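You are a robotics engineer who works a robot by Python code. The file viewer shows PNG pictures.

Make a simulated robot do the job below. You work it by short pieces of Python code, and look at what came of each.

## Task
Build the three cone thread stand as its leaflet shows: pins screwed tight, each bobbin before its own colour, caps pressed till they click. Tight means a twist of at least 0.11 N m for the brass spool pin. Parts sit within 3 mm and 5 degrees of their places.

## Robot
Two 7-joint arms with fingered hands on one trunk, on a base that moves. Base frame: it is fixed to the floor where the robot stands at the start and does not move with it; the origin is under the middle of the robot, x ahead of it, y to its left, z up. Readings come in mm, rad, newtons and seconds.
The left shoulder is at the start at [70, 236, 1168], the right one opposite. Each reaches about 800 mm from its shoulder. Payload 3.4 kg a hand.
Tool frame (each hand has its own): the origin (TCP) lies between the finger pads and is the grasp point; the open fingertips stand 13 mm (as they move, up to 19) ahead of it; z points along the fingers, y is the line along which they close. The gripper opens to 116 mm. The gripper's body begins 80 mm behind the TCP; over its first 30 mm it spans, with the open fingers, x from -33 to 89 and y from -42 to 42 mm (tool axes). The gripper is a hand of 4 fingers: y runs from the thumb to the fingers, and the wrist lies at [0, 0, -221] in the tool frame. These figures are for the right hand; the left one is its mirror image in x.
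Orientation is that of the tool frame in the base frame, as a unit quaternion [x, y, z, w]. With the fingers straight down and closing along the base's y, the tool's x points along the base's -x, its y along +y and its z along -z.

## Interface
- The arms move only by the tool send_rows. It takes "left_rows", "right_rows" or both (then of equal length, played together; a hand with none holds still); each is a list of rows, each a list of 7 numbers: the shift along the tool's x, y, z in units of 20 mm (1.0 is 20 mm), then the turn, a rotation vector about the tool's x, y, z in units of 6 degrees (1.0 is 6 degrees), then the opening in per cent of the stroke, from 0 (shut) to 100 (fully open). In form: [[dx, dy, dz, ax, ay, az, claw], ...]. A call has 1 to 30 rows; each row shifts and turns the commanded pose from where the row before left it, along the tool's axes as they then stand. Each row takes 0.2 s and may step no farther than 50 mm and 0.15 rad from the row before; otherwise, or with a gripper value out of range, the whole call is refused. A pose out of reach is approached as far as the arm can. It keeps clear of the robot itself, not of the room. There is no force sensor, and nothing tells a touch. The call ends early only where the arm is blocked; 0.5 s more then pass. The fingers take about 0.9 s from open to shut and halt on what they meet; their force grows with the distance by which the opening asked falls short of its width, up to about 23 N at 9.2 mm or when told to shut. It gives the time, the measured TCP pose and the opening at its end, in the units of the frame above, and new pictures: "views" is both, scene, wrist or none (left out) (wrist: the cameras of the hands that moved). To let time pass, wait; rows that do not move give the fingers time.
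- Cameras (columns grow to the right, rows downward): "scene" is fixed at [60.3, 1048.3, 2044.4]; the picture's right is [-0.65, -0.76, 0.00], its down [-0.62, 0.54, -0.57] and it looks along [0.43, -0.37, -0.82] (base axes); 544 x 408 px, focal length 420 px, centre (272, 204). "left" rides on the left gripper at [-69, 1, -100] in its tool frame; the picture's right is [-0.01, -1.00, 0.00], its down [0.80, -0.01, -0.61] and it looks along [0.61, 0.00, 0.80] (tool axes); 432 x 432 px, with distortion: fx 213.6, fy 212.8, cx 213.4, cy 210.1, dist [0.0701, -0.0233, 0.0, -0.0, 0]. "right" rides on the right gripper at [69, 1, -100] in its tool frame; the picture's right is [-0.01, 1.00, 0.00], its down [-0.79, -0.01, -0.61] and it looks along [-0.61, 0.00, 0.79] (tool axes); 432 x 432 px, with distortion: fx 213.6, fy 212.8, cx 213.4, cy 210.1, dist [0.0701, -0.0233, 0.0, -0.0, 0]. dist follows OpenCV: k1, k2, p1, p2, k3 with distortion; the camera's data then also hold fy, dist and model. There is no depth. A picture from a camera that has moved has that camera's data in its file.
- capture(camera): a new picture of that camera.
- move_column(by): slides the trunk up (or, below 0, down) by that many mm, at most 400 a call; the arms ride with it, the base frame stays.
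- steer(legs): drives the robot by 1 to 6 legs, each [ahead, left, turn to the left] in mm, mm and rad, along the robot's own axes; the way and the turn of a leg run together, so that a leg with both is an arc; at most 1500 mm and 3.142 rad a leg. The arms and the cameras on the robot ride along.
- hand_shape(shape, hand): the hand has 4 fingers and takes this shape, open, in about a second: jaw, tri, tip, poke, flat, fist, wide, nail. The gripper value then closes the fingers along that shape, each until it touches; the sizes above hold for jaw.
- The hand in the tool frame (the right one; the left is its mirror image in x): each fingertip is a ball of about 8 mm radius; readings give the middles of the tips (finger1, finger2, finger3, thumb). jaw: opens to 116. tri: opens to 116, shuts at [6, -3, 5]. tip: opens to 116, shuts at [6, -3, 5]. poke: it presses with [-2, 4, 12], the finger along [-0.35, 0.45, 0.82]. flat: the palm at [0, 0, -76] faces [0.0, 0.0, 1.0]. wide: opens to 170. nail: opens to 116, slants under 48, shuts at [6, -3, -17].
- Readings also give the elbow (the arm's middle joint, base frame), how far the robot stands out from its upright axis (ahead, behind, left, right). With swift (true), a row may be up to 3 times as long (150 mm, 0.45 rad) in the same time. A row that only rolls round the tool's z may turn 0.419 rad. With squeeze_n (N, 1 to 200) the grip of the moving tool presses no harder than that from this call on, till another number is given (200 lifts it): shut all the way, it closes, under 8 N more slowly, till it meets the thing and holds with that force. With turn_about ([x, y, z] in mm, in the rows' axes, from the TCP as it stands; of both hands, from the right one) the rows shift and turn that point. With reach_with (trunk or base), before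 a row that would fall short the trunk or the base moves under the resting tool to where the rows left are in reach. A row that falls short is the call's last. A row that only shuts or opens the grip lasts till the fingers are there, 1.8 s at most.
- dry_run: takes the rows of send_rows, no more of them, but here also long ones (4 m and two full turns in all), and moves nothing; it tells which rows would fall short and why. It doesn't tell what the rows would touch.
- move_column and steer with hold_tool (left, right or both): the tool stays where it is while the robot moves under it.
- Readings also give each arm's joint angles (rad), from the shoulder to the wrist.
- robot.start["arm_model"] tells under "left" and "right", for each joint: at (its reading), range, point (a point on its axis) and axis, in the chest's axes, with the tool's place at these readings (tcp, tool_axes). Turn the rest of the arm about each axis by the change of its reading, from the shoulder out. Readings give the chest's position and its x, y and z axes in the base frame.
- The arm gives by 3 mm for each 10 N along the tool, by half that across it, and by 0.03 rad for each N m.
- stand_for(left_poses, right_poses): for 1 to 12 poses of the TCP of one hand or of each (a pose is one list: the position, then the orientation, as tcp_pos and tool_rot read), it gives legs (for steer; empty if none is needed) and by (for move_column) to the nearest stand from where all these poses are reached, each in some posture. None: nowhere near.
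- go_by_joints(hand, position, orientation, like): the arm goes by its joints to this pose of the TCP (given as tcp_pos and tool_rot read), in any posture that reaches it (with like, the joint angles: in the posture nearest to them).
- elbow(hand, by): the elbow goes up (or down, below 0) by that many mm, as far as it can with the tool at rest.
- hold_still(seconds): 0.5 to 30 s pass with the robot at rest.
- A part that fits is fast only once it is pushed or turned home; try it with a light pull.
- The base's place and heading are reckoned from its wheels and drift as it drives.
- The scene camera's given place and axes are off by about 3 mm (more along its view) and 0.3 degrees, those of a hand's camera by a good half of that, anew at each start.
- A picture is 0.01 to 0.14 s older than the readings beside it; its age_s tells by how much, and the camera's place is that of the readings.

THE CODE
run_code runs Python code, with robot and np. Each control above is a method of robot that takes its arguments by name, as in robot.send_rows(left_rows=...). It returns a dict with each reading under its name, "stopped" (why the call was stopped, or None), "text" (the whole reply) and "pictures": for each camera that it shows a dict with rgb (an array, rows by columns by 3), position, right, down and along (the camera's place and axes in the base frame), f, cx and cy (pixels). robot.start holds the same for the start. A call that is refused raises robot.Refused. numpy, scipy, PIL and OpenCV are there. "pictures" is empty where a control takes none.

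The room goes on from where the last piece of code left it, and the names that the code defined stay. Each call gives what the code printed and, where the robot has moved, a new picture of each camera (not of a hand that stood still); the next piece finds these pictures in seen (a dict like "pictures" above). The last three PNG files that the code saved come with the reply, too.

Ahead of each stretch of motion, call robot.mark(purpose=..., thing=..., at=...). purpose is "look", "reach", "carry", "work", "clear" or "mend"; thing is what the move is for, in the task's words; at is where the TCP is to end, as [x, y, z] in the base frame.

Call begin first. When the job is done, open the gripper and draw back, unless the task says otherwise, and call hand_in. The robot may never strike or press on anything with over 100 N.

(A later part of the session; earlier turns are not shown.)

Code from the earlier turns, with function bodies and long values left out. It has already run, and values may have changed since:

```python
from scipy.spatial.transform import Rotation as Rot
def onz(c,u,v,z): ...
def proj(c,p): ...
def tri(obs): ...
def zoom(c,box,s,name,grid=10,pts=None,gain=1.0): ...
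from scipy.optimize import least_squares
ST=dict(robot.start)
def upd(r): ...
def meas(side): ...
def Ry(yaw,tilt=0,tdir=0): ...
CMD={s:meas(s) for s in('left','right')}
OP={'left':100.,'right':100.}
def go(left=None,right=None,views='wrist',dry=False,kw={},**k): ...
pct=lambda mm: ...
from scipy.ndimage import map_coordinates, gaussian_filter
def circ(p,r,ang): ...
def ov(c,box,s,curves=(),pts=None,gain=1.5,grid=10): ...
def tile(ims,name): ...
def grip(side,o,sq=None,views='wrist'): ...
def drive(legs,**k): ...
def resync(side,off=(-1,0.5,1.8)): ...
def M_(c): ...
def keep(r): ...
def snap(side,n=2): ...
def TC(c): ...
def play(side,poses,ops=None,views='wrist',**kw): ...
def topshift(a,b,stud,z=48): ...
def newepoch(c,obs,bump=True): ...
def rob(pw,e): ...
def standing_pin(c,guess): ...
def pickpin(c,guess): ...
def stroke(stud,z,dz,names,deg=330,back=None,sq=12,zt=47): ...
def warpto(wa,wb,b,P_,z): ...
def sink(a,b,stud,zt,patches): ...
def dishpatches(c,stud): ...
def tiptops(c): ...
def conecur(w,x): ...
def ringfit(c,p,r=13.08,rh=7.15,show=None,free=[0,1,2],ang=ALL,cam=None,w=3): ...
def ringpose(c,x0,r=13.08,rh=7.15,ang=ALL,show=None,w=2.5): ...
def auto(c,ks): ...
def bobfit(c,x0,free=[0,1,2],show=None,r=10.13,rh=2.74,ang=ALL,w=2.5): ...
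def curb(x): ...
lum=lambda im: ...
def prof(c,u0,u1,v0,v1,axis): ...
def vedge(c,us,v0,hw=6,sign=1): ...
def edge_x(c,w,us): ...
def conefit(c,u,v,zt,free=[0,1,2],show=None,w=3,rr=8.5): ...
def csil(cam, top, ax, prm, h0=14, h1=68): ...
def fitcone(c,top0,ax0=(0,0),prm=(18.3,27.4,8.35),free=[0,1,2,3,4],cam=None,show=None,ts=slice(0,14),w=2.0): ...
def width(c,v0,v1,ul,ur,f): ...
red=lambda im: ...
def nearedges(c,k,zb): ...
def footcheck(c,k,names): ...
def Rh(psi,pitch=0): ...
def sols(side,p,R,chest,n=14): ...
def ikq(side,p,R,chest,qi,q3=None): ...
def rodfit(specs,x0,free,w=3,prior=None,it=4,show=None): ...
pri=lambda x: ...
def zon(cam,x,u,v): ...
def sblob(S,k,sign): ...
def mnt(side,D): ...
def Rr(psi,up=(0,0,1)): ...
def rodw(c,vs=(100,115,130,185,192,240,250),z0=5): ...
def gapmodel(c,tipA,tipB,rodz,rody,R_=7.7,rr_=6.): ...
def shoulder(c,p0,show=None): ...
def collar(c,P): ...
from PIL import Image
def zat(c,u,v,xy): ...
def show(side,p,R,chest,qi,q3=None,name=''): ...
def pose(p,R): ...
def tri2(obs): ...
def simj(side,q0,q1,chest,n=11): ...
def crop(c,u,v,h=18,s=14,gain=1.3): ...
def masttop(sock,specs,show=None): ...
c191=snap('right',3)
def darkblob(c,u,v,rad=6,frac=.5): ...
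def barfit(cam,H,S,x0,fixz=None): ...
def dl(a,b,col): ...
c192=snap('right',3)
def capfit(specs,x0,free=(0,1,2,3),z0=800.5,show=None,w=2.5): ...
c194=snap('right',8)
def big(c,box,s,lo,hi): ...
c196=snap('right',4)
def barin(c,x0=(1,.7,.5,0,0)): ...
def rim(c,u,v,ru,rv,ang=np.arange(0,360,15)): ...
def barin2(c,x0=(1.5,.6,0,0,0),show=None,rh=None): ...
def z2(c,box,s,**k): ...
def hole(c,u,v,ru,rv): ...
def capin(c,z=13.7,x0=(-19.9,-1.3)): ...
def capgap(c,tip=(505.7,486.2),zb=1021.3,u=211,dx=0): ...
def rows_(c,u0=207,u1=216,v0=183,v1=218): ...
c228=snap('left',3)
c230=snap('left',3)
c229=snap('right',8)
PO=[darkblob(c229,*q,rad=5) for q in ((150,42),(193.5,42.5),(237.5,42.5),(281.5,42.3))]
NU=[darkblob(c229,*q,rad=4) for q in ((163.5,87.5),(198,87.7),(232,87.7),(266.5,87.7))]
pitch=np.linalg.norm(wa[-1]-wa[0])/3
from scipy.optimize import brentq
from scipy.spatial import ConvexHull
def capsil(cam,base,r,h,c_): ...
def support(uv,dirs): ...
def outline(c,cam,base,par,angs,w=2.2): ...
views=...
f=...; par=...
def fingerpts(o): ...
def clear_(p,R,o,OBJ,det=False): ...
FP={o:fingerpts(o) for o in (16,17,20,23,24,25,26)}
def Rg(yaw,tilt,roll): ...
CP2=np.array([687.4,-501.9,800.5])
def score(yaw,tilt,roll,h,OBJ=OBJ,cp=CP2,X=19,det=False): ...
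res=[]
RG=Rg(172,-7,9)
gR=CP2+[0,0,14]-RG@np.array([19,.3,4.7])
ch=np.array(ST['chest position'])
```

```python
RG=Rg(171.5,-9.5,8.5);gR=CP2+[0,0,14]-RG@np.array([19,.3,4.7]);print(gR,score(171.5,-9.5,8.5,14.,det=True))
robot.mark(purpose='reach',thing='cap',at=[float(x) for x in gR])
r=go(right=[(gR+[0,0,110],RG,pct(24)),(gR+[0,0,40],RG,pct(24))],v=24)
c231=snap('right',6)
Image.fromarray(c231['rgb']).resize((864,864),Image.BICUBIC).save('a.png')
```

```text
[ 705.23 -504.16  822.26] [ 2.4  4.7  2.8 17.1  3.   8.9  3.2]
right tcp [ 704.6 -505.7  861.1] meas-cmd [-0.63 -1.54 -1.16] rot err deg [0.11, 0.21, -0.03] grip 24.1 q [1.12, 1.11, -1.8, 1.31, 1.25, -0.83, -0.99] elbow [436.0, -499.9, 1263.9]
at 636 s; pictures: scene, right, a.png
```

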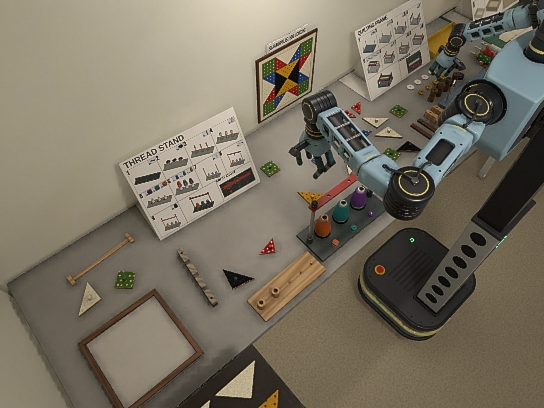

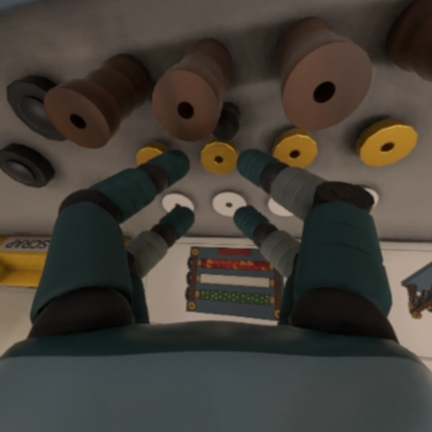

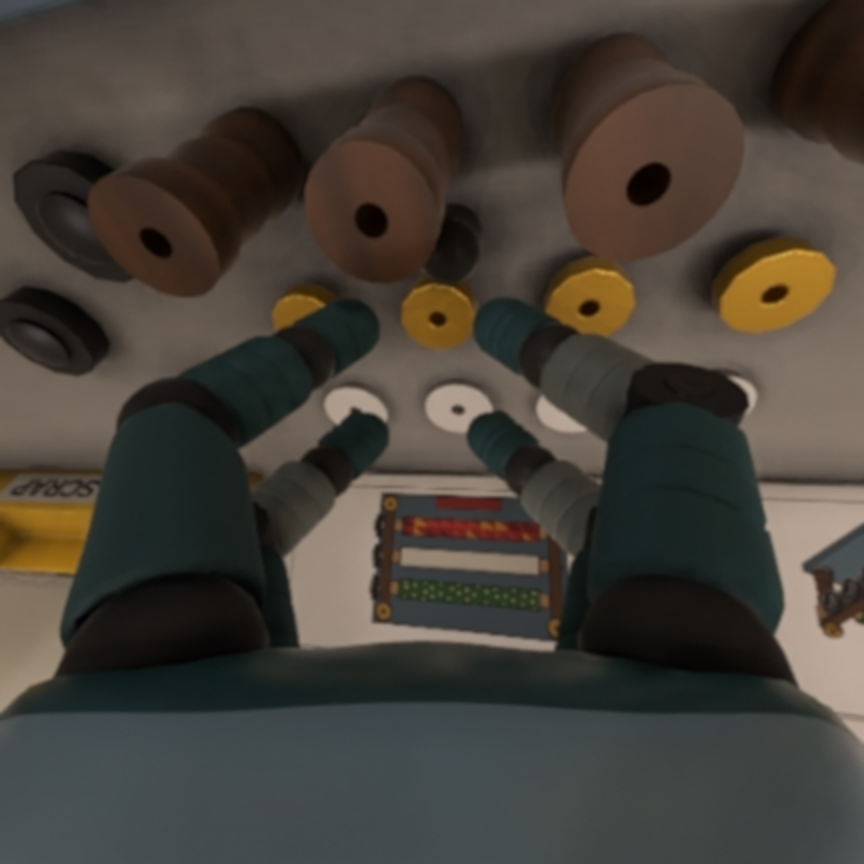

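```python
m1=M_(c229);m2=M_(c231)
PO2=[darkblob(c231,*q,rad=r_) for q,r_ in (((77.7,121),12),((185.7,110),12),((323.7,92),15))]
NU2=[darkblob(c231,*q,rad=r_) for q,r_ in (((218.7,159.3),7),((295,154),8),((387,147),9))]
for a,b in list(zip(PO[:3],PO2))+list(zip(NU[1:],NU2)): print(tri([(m1,*a),(m2,*b)]))
for nm,Q in (('post',PO2),('nut',NU2)):
    z=brentq(lambda z:np.linalg.norm(onz(m2,*Q[-1],z)-onz(m2,*Q[0],z))/2-pitch,780,900);print(nm,z,np.array([onz(m2,*q,z) for q in Q]).round(1))
par=(9.6,13.2,9.7)
def capxy(c,cam,b,angs):
    b=np.array(b,float)
    for it in range(3):
        D,s=outline(c,cam,b,par,np.array(angs),w=2.5 if it==0 else 1.5)
        r=least_squares(lambda x:support(capsil(cam,np.r_[x,b[2]],*par),D)-.15-s,b[:2],loss='soft_l1',f_scale=.2,diff_step=1e-5);b[:2]=r.x
    print('cap',b.round(2),'rms',np.sqrt(np.mean(r.fun**2)).round(2),len(s));return b
b1=capxy(c229,m1,CP2,np.r_[np.arange(-50,50,10),np.arange(130,240,10),np.arange(270,310,10)])
b2=capxy(c231,m2,CP2,np.arange(-90,100,8))
uv=capsil(m2,b2,*par);hh=uv[ConvexHull(uv).vertices]
zoom(c231,(195,90,260,180),10,'a.png',gain=1.8,pts=hh[::3])
```

```text
(array([ 656.43, -560.56,  860.01]), [0.6, 0.6])
(array([ 657.49, -509.14,  858.86]), [0.5, 0.5])
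(array([ 658.66, -456.11,  856.52]), [0.1, 0.1])
(array([ 710.69, -509.54,  813.55]), [0.4, 0.4])
(array([ 711.83, -457.24,  812.78]), [0.2, 0.2])
(array([ 712.57, -404.75,  813.1 ]), [0.2, 0.2])
post 859.504179589997 [[ 656.1 -561.3  859.5]
 [ 656.9 -509.3  859.5]
 [ 657.6 -456.9  859.5]]
nut 814.4882913189373 [[ 710.  -509.7  814.5]
 [ 710.8 -457.7  814.5]
 [ 711.6 -405.4  814.5]]
cap [ 687.53 -501.93  800.5 ] rms 0.34 25
cap [ 685.74 -502.15  800.5 ] rms 0.47 24
at 636 s; pictures: a.png
```

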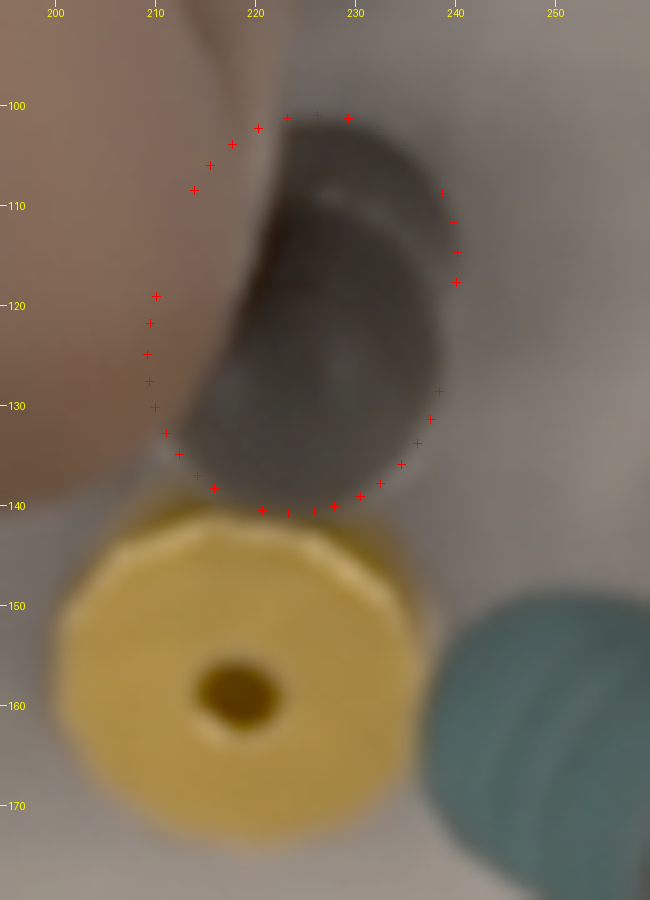

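```python
CP2b=np.array([686.4,-502.3,801.2]);gR=CP2b+[0,0,14]-c231['R']@np.array([19,.3,4.7])
cmd=CMD['right'][0]+gR-c231['tcp'];print(gR,cmd)
r=go(right=[(cmd+[0,0,20],RG,pct(24)),(cmd+[0,0,9],RG,pct(24))],v=8)
c232=snap('right',6);m3=M_(c232)
Image.fromarray(c232['rgb']).resize((864,864),Image.BICUBIC).save('a.png')
P3=np.array([[656.1,-561.3,859.5],[656.9,-509.3,859.5],[657.6,-456.9,859.5],[710,-509.7,814.5],[711.6,-405.4,814.5]]);uv=proj(m3,P3);print(uv.round(1))
uvc=capsil(m3,CP2b,*par);hh=uvc[ConvexHull(uvc).vertices]
zoom(c232,(160,100,280,220),7,'b.png',gain=1.8,pts=np.r_[hh[::3],uv])
```

```text
[ 704.25 -504.57  822.92] [ 704.64 -502.52  823.69]
right tcp [ 704.8 -505.7  830.8] meas-cmd [ 0.16 -3.18 -1.89] rot err deg [-0.0, 0.09, -0.15] grip 24.1 q [1.05, 1.04, -1.8, 1.21, 1.26, -0.77, -1.0] elbow [445.6, -486.3, 1250.6]
[[ 27.5 157.4]
 [160.1 148.9]
 [341.7 133. ]
 [211.  185.6]
 [408.5 177.4]]
at 637 s; pictures: scene, right, a.png, b.png
```

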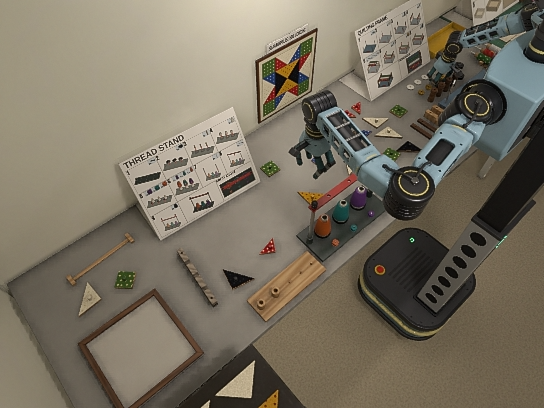

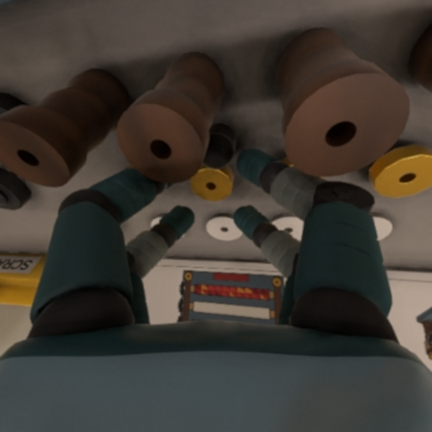

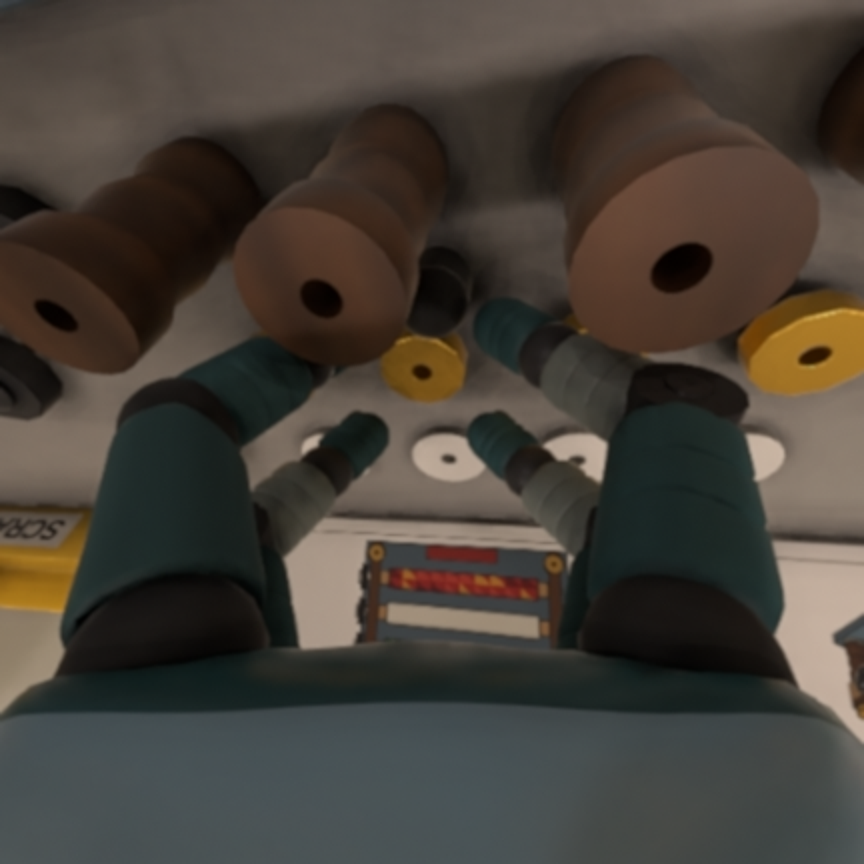

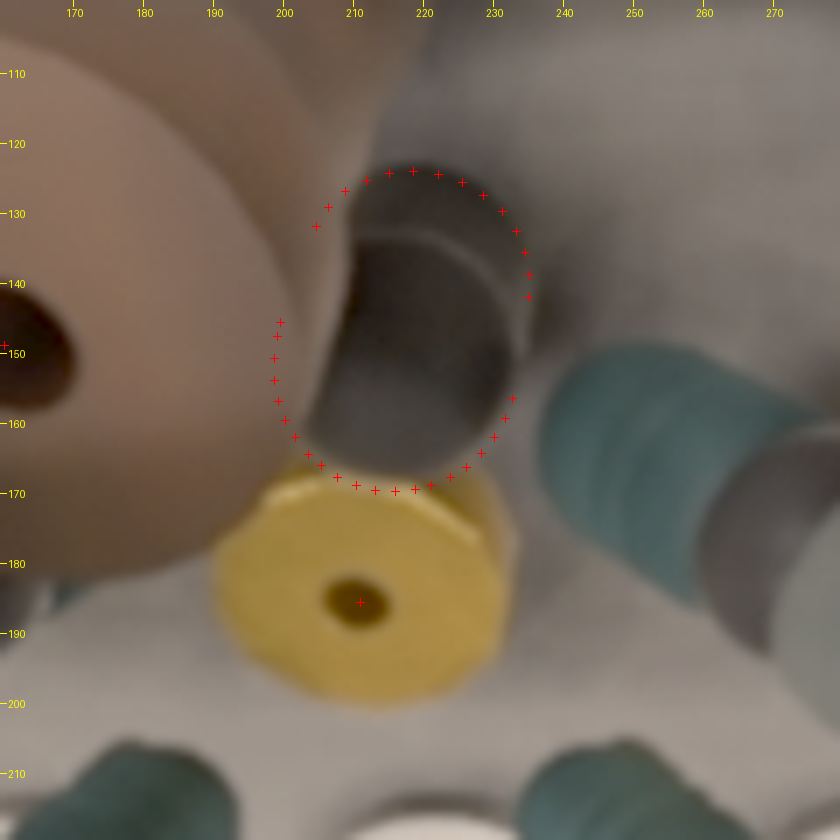

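```python
b3=capxy(c232,m3,CP2b-[.7,0,0],np.r_[np.arange(-100,-30,7),np.arange(20,130,8)])
gR=b3+[0,0,13.8]-c232['R']@np.array([19,.3,4.7]);cmd=CMD['right'][0]+gR-c232['tcp'];print(gR,gR-c232['tcp'])
OBJ2=[(656.1,-561.3,14,859.5),(656.9,-509.3,14,859.5),(657.6,-456.9,14,859.5),(709.2,-561.9,13.6,814),(710,-509.7,13.6,814),(710.8,-457.7,13.6,814)]
print([clear_(gR,c232['R'],o,OBJ2,True) for o in (16,24)])
p0=CMD['right'][0];e=(cmd-p0)*[1,1,0];dz=(cmd-p0)[2]
play('right',[(p0+e*a+[0,0,dz*b],RG) for a,b in ((.6,.2),(1,.5),(1,.8),(1,1))],ops=[pct(24)]*4)
c233=snap('right',6);m4=M_(c233)
b4=capxy(c233,m4,b3,np.r_[np.arange(-100,-30,7),np.arange(50,130,8)]);print('sphere centre in tool',c233['R'].T@(b4+[0,0,13.5]-c233['tcp']))
uvc=capsil(m4,b4,*par);hh=uvc[ConvexHull(uvc).vertices];uv=proj(m4,P3)
zoom(c233,(140,100,280,230),6.5,'b.png',gain=1.8,pts=np.r_[hh[::3],uv])
```

```text
cap [ 685.47 -502.43  801.2 ] rms 0.38 24
[ 703.31 -504.72  822.73] [-1.72  0.46 -8.36]
[array([ 4.5,  3.7,  2.1, 19.9,  2.2, 12. ,  4.3]), array([ 2.1,  5.3,  2.5, 16.5,  4.1,  9.1,  3.7])]
right tcp [ 702.8 -504.1  822.2] meas-cmd [-0.13 -2.04 -2.14] rot err deg [0.1, 0.09, -0.02] grip 24.1 q [1.03, 1.02, -1.8, 1.19, 1.26, -0.75, -1.0] elbow [445.9, -480.8, 1245.4]
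cap [ 684.92 -502.14  801.2 ] rms 0.48 12
sphere centre in tool [18.86 -0.4   4.67]
at 639 s; pictures: scene, right, b.png
```

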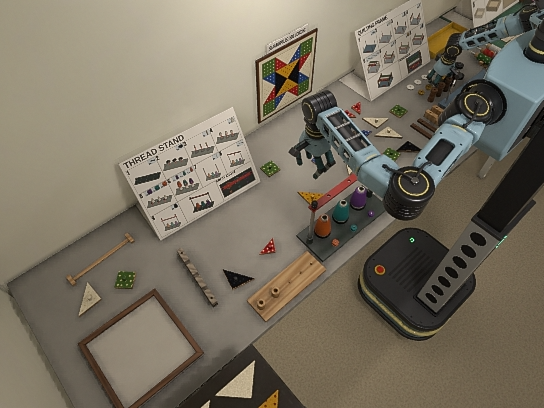

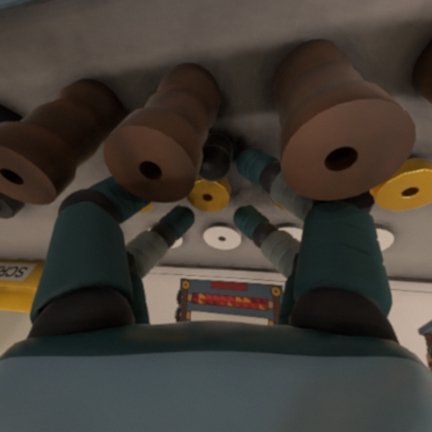

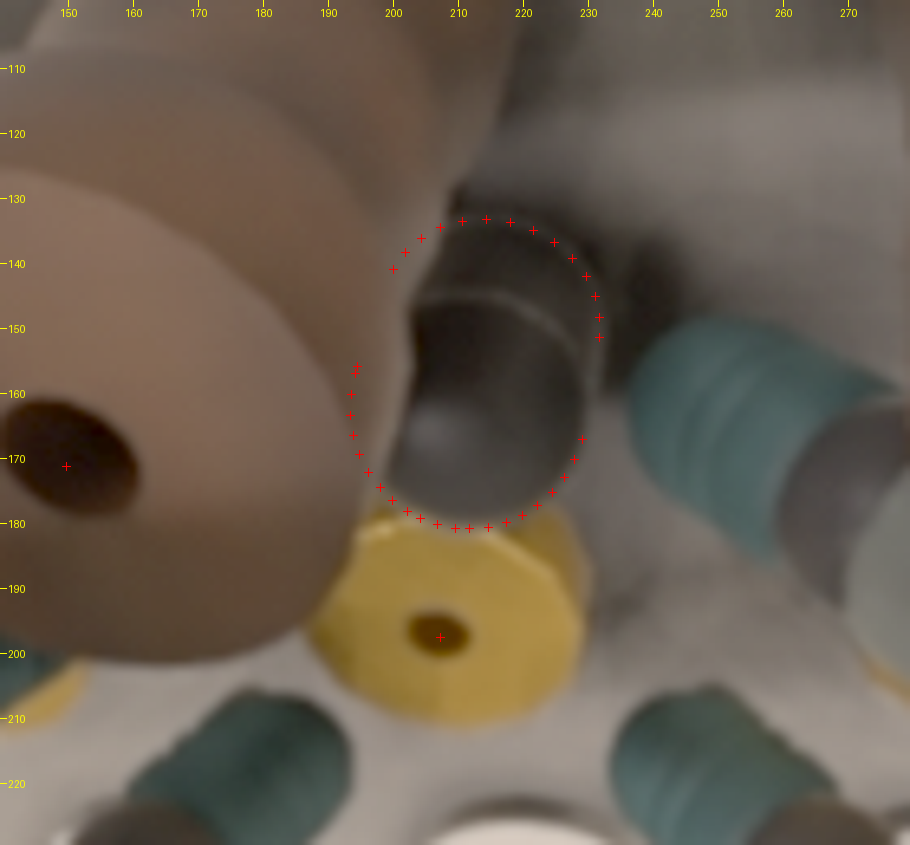

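```python
grip('right',pct(15),5,views=None)
upd(robot.hold_still(seconds=0.5));print(ST['right_fingertips'])
c234=snap('right',4)
robot.mark(purpose='carry',thing='cap',at=[522.,195.,1043.])
p0=CMD['right'][0]
play('right',[(p0+[.3,0,z],RG) for z in (3,8,14)])
c235=snap('right',6);print(ST['right_fingertips'])
tile([z2(c234,(160,110,270,230),6,gain=1.8),z2(c235,(160,110,270,230),6,gain=1.8)],'a.png')
```

```text
right tcp [ 702.6 -504.6  822.4] meas-cmd [-0.33 -2.54 -1.94] rot err deg [-0.0, 0.09, -0.15] grip 15.6 q [1.03, 1.02, -1.8, 1.19, 1.26, -0.75, -1.0] elbow [446.5, -483.2, 1246.7]
[[19.2, 16.7, 5.5], [-19.3, 14.5, 2.8], [-19.7, -13.1, 3.9], [19.3, -15.8, 5.0]]
right tcp [ 703.  -504.1  837.7] meas-cmd [-0.23 -2.04 -0.64] rot err deg [-0.01, 0.1, -0.03] grip 16.4 q [1.06, 1.06, -1.79, 1.24, 1.24, -0.78, -0.99] elbow [439.6, -487.7, 1255.7]
[[19.2, 16.7, 5.5], [-18.8, 15.0, 3.9], [-19.5, -13.6, 4.3], [19.3, -15.8, 5.0]]
at 641 s; pictures: scene, right, t.png, a.png
```

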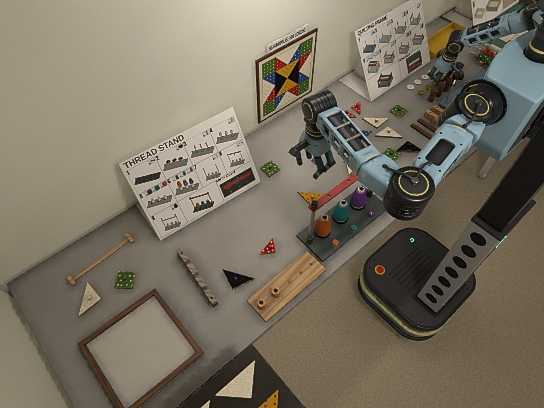

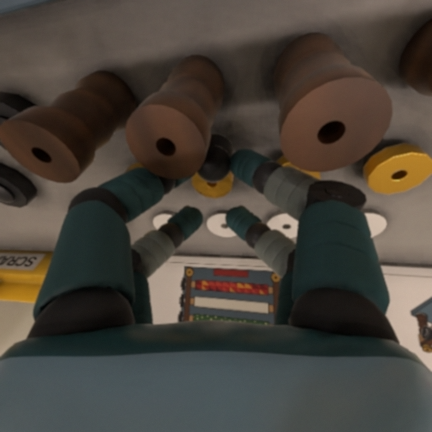

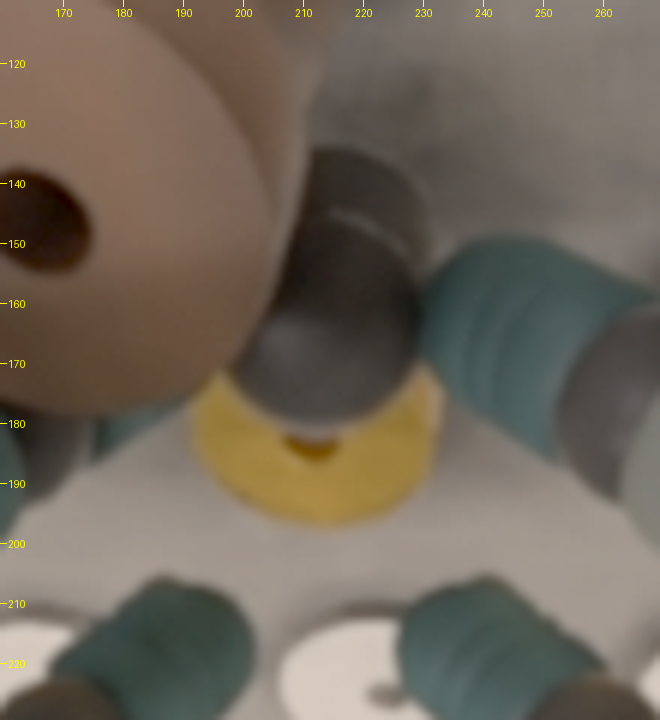

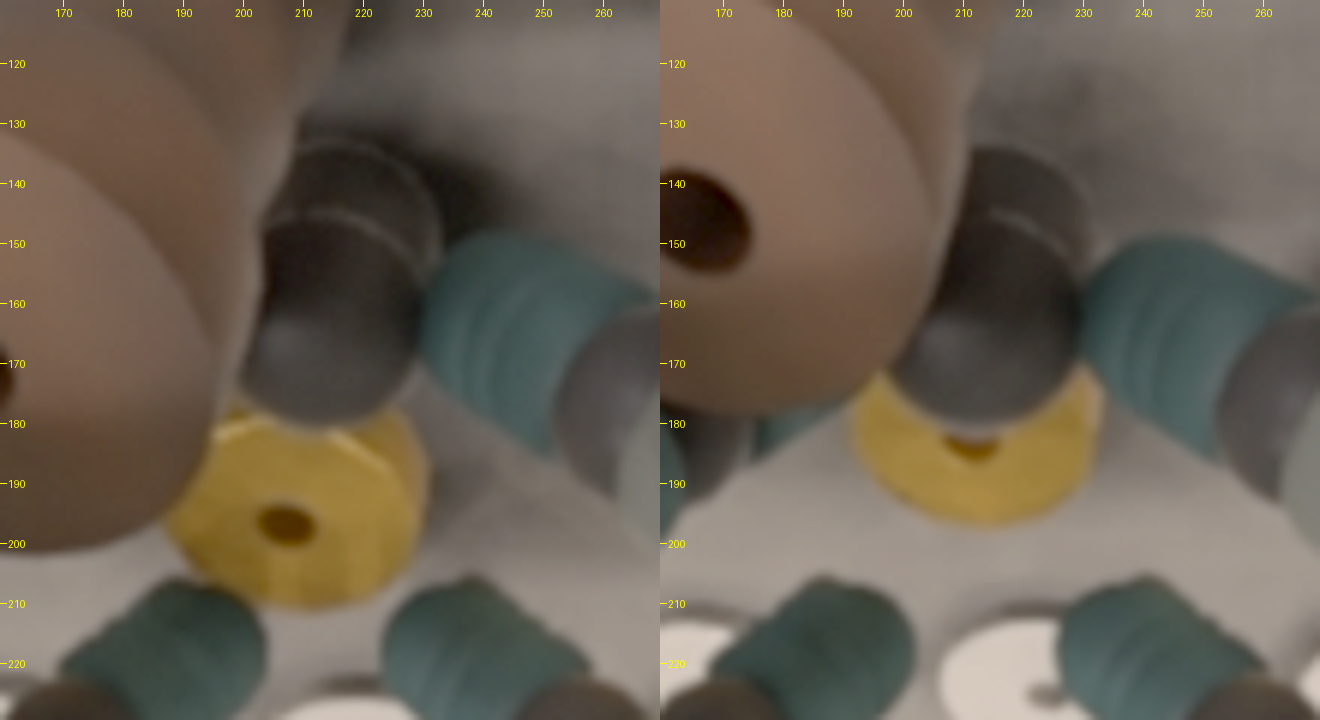

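```python
p0=CMD['right'][0]
wr=[(p0+[1,0,75],RG,OP['right']),(np.array([665,-400,1040.]),RG,OP['right']),(np.array([590,-50,1095.]),RG,OP['right'])]
r=go(right=wr,v=25,blend=30)
c236=snap('right',4)
r=drive([[-60.,205.,0.]])
resync('left',(0,0,0));CMD['right']=(meas('right')[0],CMD['right'][1])
c237=snap('right',6);print(ST['right_fingertips'])
tile([z2(c236,(160,110,270,230),6,gain=1.8),z2(c237,(160,110,270,230),6,gain=1.8)],'a.png')
Image.fromarray(c237['rgb']).resize((864,864),Image.BICUBIC).save('b.png')
```

```text
right tcp [ 588.3  -51.6 1094.6] meas-cmd [-1.7 -1.6 -0.4] rot err deg [-0.01, 0.1, -0.03] grip 14.6 q [1.5, 0.3, -1.6, 2.03, 1.37, -1.74, 0.31] elbow [574.0, -319.8, 1320.2]
base [178.4  178.4   -0.01] stopped None
left tcp [ 512.5  645.7 1117.8] meas-cmd [ 4.78 -2.03 -0.2 ] rot err deg [0.0, 0.16, 0.02] grip 49.2 q [1.81, 1.86, -1.76, 2.06, -1.61, 1.64, 0.19] elbow [207.2, 683.9, 1324.8]
right tcp [ 530.7  149.  1093. ] meas-cmd [ 4.04 -4.31 -2.  ] rot err deg [0.01, 0.2, 0.07] grip 14.6 q [1.49, 0.31, -1.6, 2.04, 1.37, -1.74, 0.3] elbow [517.9, -117.3, 1317.7]
[[19.2, 15.9, 5.1], [-18.7, 16.4, 4.8], [-18.2, -14.9, 4.6], [19.3, -15.2, 3.9]]
at 650 s; pictures: scene, right, left, t.png, a.png, b.png
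```

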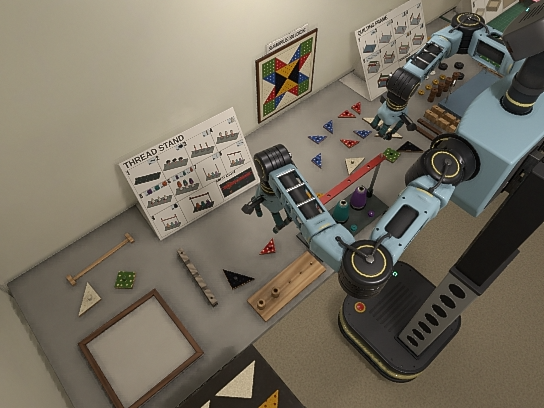

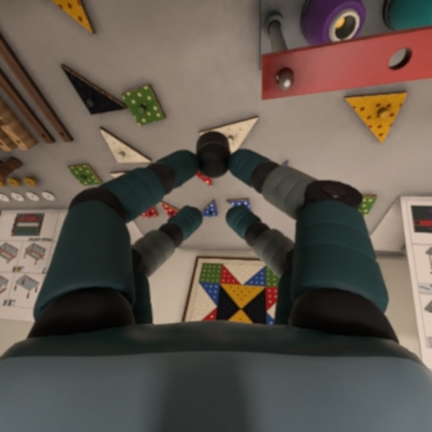

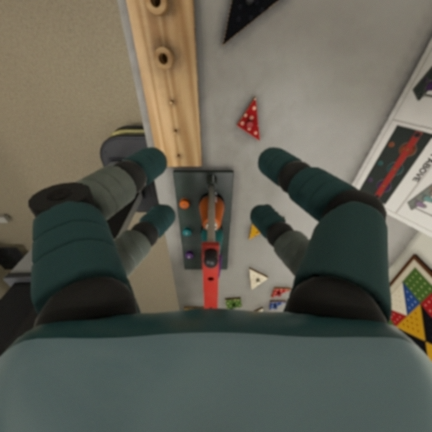

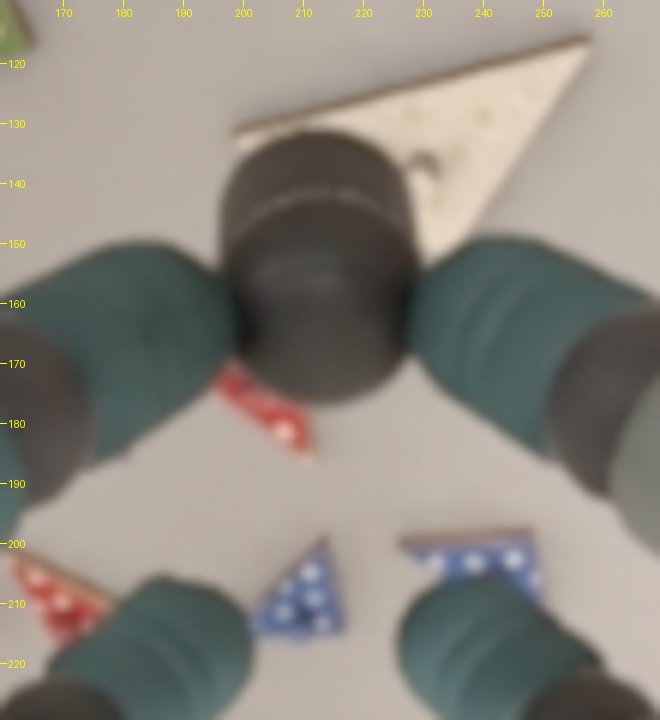

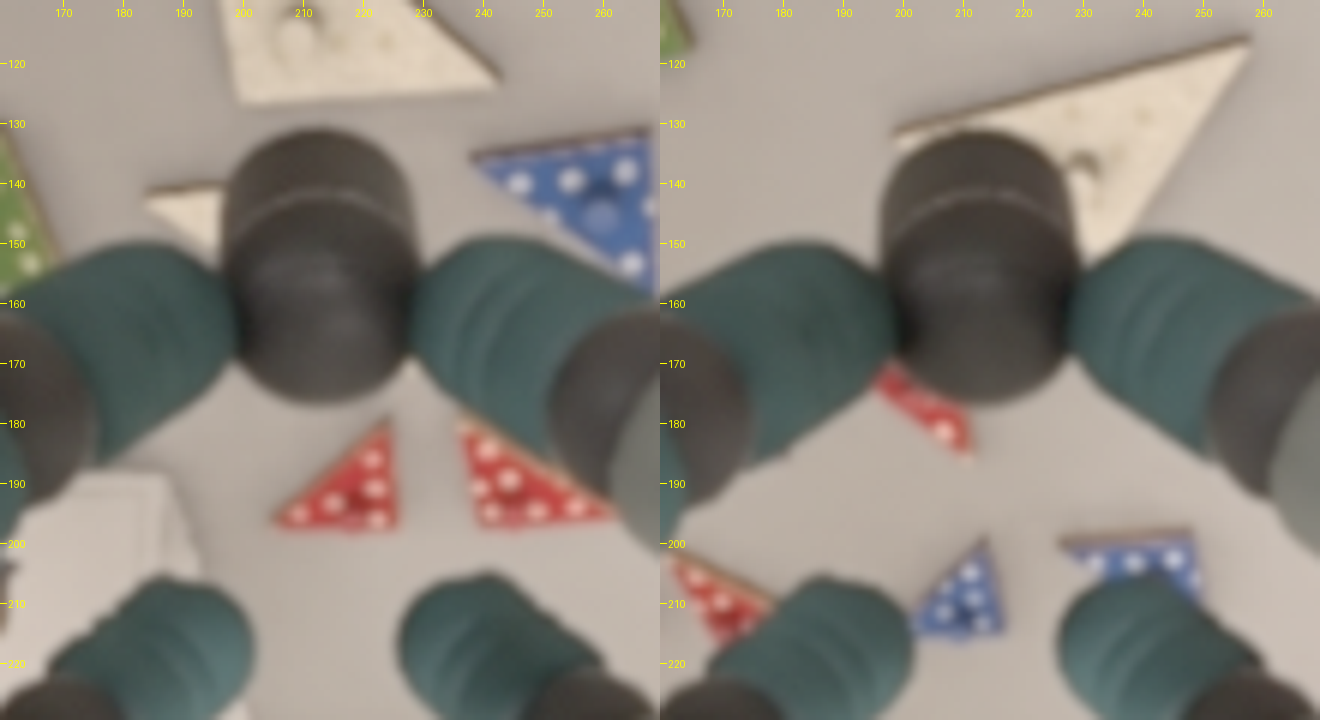

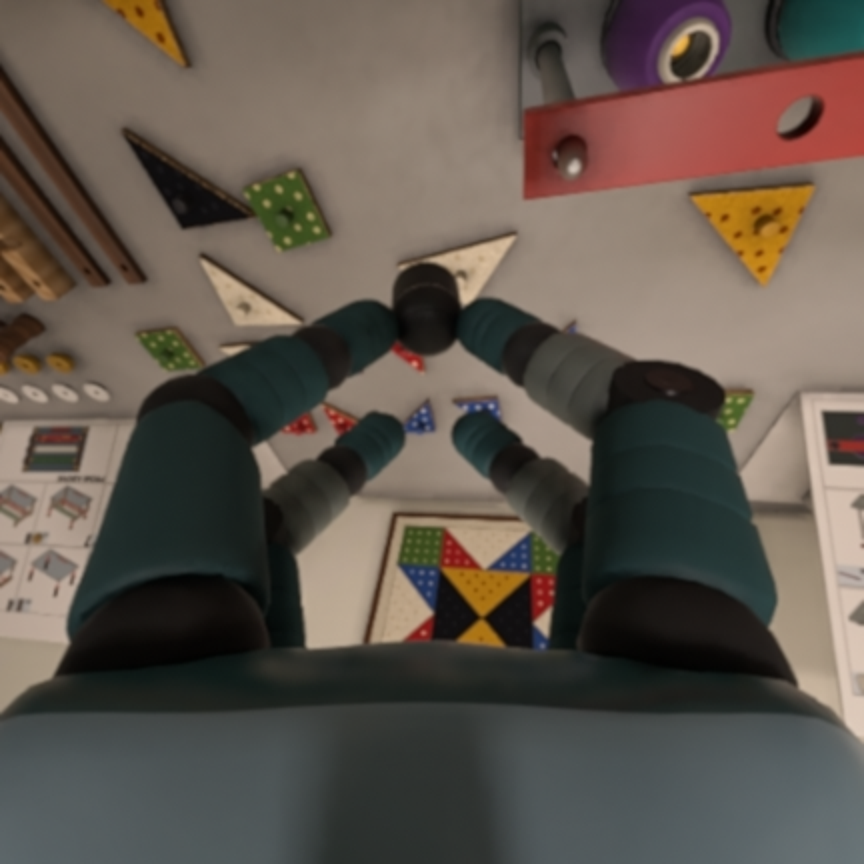

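```python
def cappts(r,h,c_):
    a=np.radians(np.arange(0,360,3));P=[np.c_[r*np.cos(a),r*np.sin(a),0*a]]
    for t in np.radians(np.arange(-30,90,4)): P.append(np.c_[r*np.cos(t)*np.cos(a),r*np.cos(t)*np.sin(a),0*a+h+c_*np.sin(t)])
    return np.vstack(P)
def ringpts(c,uv,n,w=2.5):
    Y=lum(c['rgb'].astype(float));out=[]
    for p,d in zip(uv,n):
        s=np.arange(-w,w+.01,.1);q=p+np.outer(s,d);y=map_coordinates(Y,[q[:,1],q[:,0]],order=3);y=y-np.linspace(y[0],y[-1],len(y));k=y.argmax();out.append([*q[k],y[k]])
    return np.array(out)
def cappose(c,x0,angs,par=(9.7,12.75,10.25),bias=-.2,HR=11.9,RR_=9.5,fixp=False,show=None,pz=None):
    "x: foot xyz in tool, lean of the up-axis toward tool x and y (deg)"
    t=TC(c);x=np.array(x0,float);P0=cappts(*par);ra=np.radians(np.arange(-56,57,7));R0_=np.c_[RR_*np.cos(ra),RR_*np.sin(ra),0*ra+HR]
    def M(x):
        up=np.array([np.tan(np.radians(x[3])),np.tan(np.radians(x[4])),-1]);up/=np.linalg.norm(up);ex=np.array([1,0,0.])-up*up[0];ex/=np.linalg.norm(ex);return np.stack([ex,np.cross(up,ex),up],1)
    D=np.c_[np.cos(np.radians(angs)),np.sin(np.radians(angs))];Y=lum(c['rgb'].astype(float))
    for it in range(4):
        uv=proj(t,P0@M(x).T+x[:3]);S=[];w_=3.5 if it==0 else 1.5
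        for d in D:
            p=uv[(uv@d).argmax()];s=np.arange(-w_,w_+.01,.1);q=p+np.outer(s,d);g=np.gradient(map_coordinates(Y,[q[:,1],q[:,0]],order=3));k=g[2:-2].argmax()+2;S.append((q[k]@d,g[k]*10,*q[k]))
        S=np.array(S);ok=S[:,1]>4
        ru=proj(t,R0_@M(x).T+x[:3]);tg=np.gradient(ru,axis=0);n=np.c_[tg[:,1],-tg[:,0]];n/=np.linalg.norm(n,axis=1)[:,None];E=ringpts(c,ru,n,w_+1);ok2=E[:,2]>2
        def f(x):
            return np.r_[(support(proj(t,P0@M(x).T+x[:3]),D)+bias-S[:,0])[ok],.7*((proj(t,R0_@M(x).T+x[:3])-E[:,:2])*n).sum(1)[ok2],[] if pz is None else .3*((x[:3]+13.5*M(x)[:,2])[2]-pz[0])/pz[1]]
        r=least_squares(f,x,loss='soft_l1',f_scale=.2,diff_step=None);x=r.x
    J=r.jac;sd=np.sqrt(np.diag(np.linalg.inv(J.T@J)))*.2
    print('cap foot',x.round(2),'sphere',(x[:3]+13.5*M(x)[:,2]).round(1),'sd',sd.round(1),'rms',np.sqrt(np.mean(r.fun**2)).round(2),ok.sum(),ok2.sum())
    if show:
        uv=proj(t,P0@M(x).T+x[:3]);lo=uv.min(0).astype(int)-10;hi=uv.max(0).astype(int)+10
        ov(c,(lo[0],lo[1],hi[0],hi[1]),12,[uv[ConvexHull(uv).vertices],proj(t,R0_@M(x).T+x[:3])],np.r_[S[ok,2:],E[ok2,:2]]).save(show)
    return x,M(x)
cappose(c196,[-18.8,.4,14.5,0,0],np.arange(0,360,8))
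print('upright in tool at pick',np.degrees(np.arctan2(*(lambda u:(u[:2],-u[2]))(c233['R'].T@[0,0,1]))))
AN=np.r_[np.arange(185,356,6),np.arange(50,131,6)]
cappose(c235,[21,1.5,18,-9,-8],np.r_[np.arange(265,356,6),np.arange(50,125,6)],pz=(4.7,1))
cappose(c236,[22,0,19,-9,0],AN);xc,Mc=cappose(c237,[22,0,19,-9,0],AN,show='a.png')
cappose(c237,[22,0,19,-9,0],AN,pz=(5.5,.5))
m=M_(c237);print('tip',onz(m,286,82.5,1033),'hole base',onz(m,283.5,77.5,1021.3),'guide',onz(m,*darkblob(c237,400,59,14),1021.3))
zoom(c237,(255,45,315,105),12,'b.png',gain=1.3)
```

```text
cap foot [-18.56   0.38  14.12   0.13  -0.12] sphere [-18.5   0.3   0.6] sd [0.2 0.1 0.2 0.4 0.3] rms 0.15 45 15
upright in tool at pick [-9.49 -8.47]
cap foot [20.4   1.52 18.66 -8.31 -5.12] sphere [18.5  0.3  5.4] sd [0.1 0.1 0.4 0.5 0.6] rms 0.23 29 9
cap foot [21.54  0.07 20.33 -8.37  1.53] sphere [19.6  0.4  7. ] sd [0.1 0.  0.2 0.3 0.3] rms 0.19 43 14
cap foot [21.4   0.02 20.56 -8.09  2.05] sphere [19.5  0.5  7.2] sd [0.1 0.  0.2 0.3 0.3] rms 0.19 43 14
cap foot [21.45  0.03 20.37 -8.    2.02] sphere [19.6  0.5  7. ] sd [0.1 0.  0.2 0.3 0.3] rms 0.22 43 14
tip [ 497.7   190.23 1033.  ] hole base [ 498.33  189.64 1021.3 ] guide [ 500.47  251.84 1021.3 ]
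at 650 s; pictures: a.png, b.png
```

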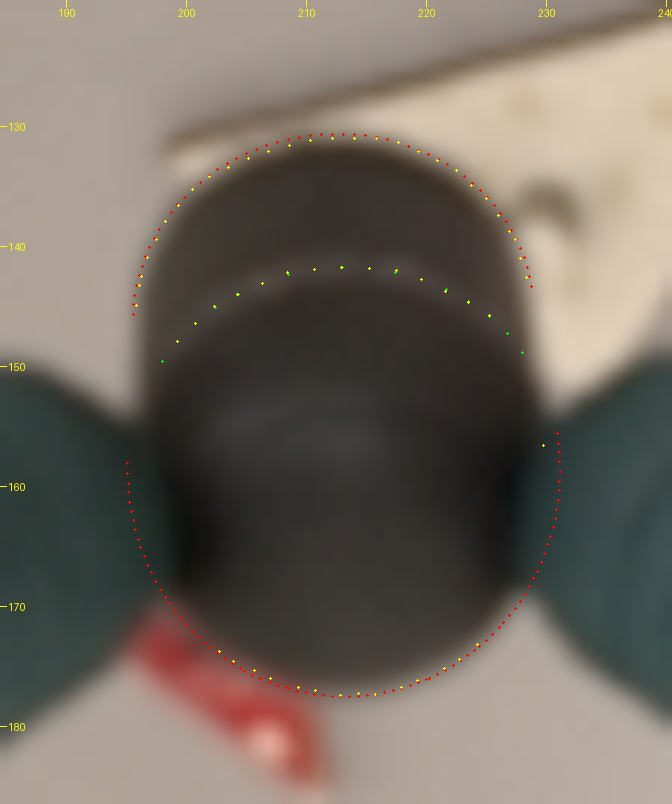

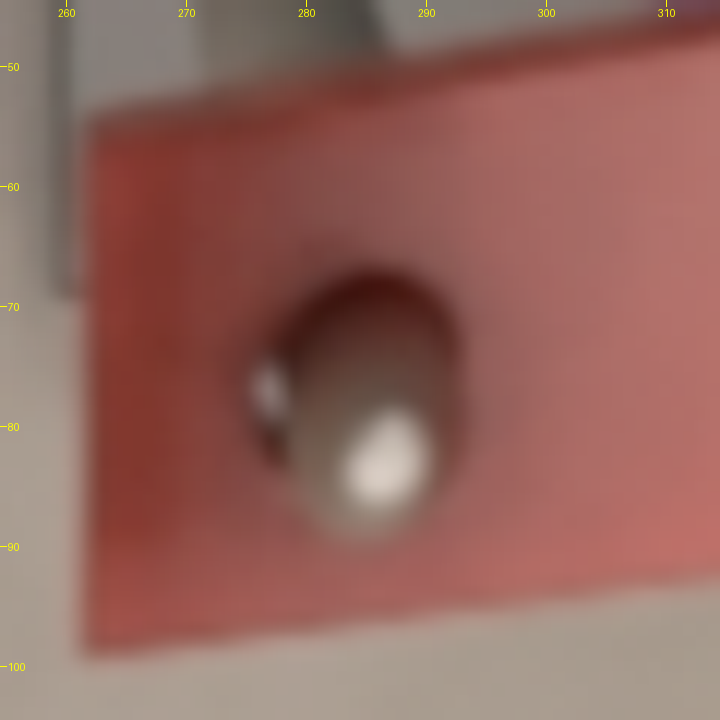

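```python
def plumb(R,up):
    a=R@up;ax=np.cross(a,[0,0,1]);return Rot.from_rotvec(ax/np.linalg.norm(ax)*np.arcsin(np.linalg.norm(ax))).as_matrix()@R
RP=plumb(CMD['right'][1],Mc[:,2]);CF2=xc[:3]
tg=np.array([497.7,190.2,1051.])-RP@CF2;print(tg,RP[:,2])
robot.mark(purpose='carry',thing='cap',at=[float(tg[0]),float(tg[1]),1042.])
r=go(right=[(tg+[3,-8,8],RP,OP['right']),(tg,RP,OP['right'])],v=12,w=.06,blend=10)
c238=snap('right',6);xc,Mc=cappose(c238,xc,AN,show='a.png');print('lean deg',np.degrees((c238['R']@Mc[:,2])[:2]),'foot',c238['tcp']+c238['R']@xc[:3])
m=M_(c238);zoom(c238,(175,85,255,185),9,'b.png',gain=1.4,pts=np.r_[proj(m,circ([497.7,190.2,1033],2.3,np.arange(0,360,45))),proj(m,circ([497.7,190.2,1021.3],4.3,np.arange(0,360,30)))])
```

```text
[ 515.55  186.13 1074.35] [ 0.14  0.01 -0.99]
right tcp [ 515.3  189.  1076. ] meas-cmd [-0.25  2.87  1.65] rot err deg [-0.01, 0.21, -0.04] grip 14.6 q [1.42, 0.31, -1.6, 2.09, 1.26, -1.6, 0.37] elbow [513.7, -120.1, 1298.4]
cap foot [21.54  0.09 20.23 -8.11  1.35] sphere [19.6  0.4  6.9] sd [0.1 0.  0.2 0.3 0.3] rms 0.17 43 14
lean deg [ 0.1  -0.68] foot [ 497.55  192.56 1052.36]
at 652 s; pictures: scene, right, left, a.png, b.png
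```

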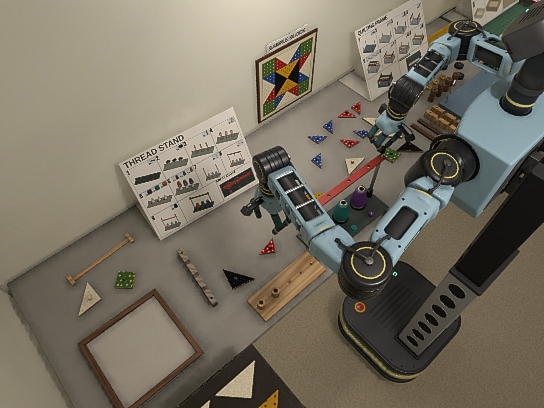

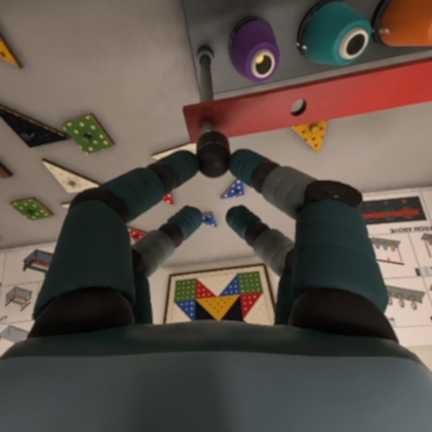

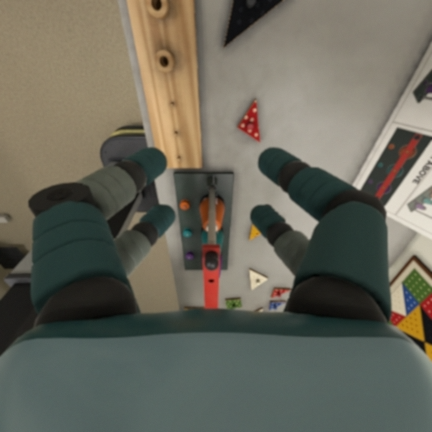

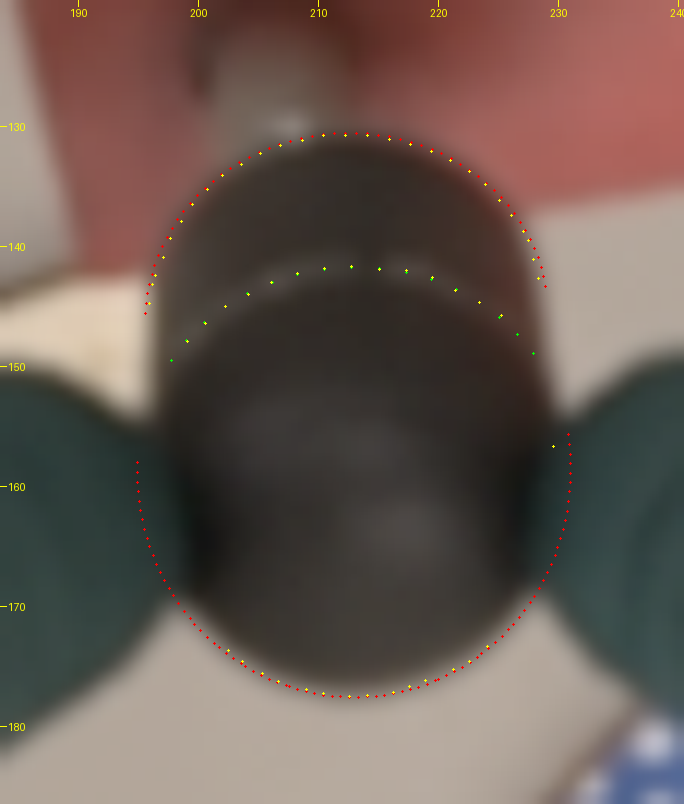

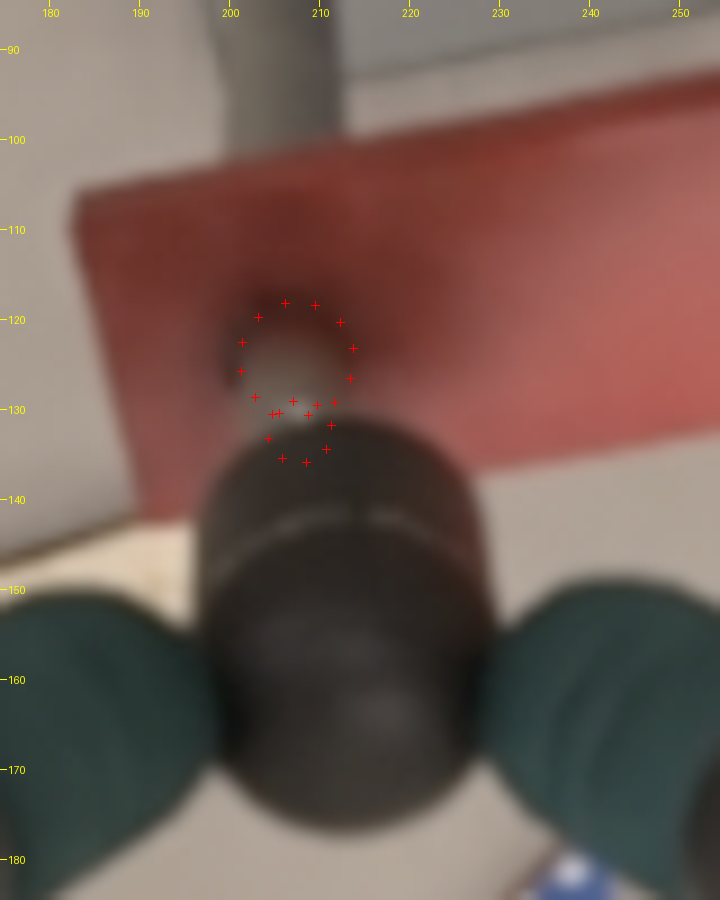

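```python
def barx(c,ys=(215,230,245),zb=1021.3,x0=497.9):
    m=M_(c);out=[]
    for y in ys:
        xs=x0+(y-190)*.0186;row=[]
        for sx,z,sg in ((12,zb,1),(-12,zb-8,-1)):
            p=proj(m,np.array([xs+sx,y,z]));d=proj(m,np.array([xs+sx+sg,y,z]))-p;L=np.linalg.norm(d);s=np.arange(-3,3.01,.1);q=p+np.outer(s,d/L)
            g=np.gradient(map_coordinates(lum(c['rgb'].astype(float)),[q[:,1],q[:,0]],order=3));k=g[2:-2].argmax()+2;row.append(round(float(sg*s[k]/L),2))
        out.append(row)
    print('edge offsets (far, near)',out)
def barend(c,zb=1021.3,y0=176.,xs=(492,498,504)):
    m=M_(c);out=[]
    for x in xs:
        p=proj(m,np.array([x,y0,zb]));d=proj(m,np.array([x,y0-1,zb]))-p;L=np.linalg.norm(d);s=np.arange(-3,3.01,.1);q=p+np.outer(s,d/L)
        g=np.gradient(map_coordinates(lum(c['rgb'].astype(float)),[q[:,1],q[:,0]],order=3));k=g[2:-2].argmax()+2;out.append(round(float(y0-s[k]/L),2))
    print('end y',out)
barx(c237);barx(c238,(205,215,230));barend(c237);barend(c238)
foot=c238['tcp']+c238['R']@xc[:3]
cmd=CMD['right'][0]+np.array([497.7,189.9,1036])-foot
r=go(right=[(cmd+[0,0,6],RP,OP['right']),(cmd,RP,OP['right'])],v=7)
c239=snap('right',6);xc,Mc=cappose(c239,xc,AN);print('lean deg',np.degrees((c239['R']@Mc[:,2])[:2]),'foot',c239['tcp']+c239['R']@xc[:3])
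barx(c239,(215,230,245));barend(c239,xs=(490,494,498))
m=M_(c239);zoom(c239,(175,85,255,185),9,'b.png',gain=1.4,pts=proj(m,circ([497.7,189.9,1021.3],4.3,np.arange(0,360,30))))
```

```text
edge offsets (far, near) [[0.0, -0.49], [-0.11, 0.6], [-0.51, -0.97]]
edge offsets (far, near) [[-0.53, 0.18], [-0.38, 0.24], [-0.22, 0.46]]
end y [176.41, 176.37, 176.19]
end y [175.93, 175.58, 175.5]
right tcp [ 516.   186.4 1058.1] meas-cmd [0.3  2.93 0.12] rot err deg [-0.01, 0.21, -0.04] grip 14.6 q [1.39, 0.32, -1.63, 2.08, 1.22, -1.57, 0.36] elbow [509.8, -122.3, 1291.1]
cap foot [21.04  0.32 20.59 -6.59  0.27] sphere [19.5  0.4  7.2] sd [0.1 0.1 0.3 0.4 0.4] rms 0.31 39 15
lean deg [-1.58 -1.51] foot [ 498.78  190.68 1035.43]
edge offsets (far, near) [[-0.36, 0.44], [-0.07, 0.59], [0.2, 0.73]]
end y [176.67, 176.63, 176.51]
at 653 s; pictures: scene, right, b.png
```

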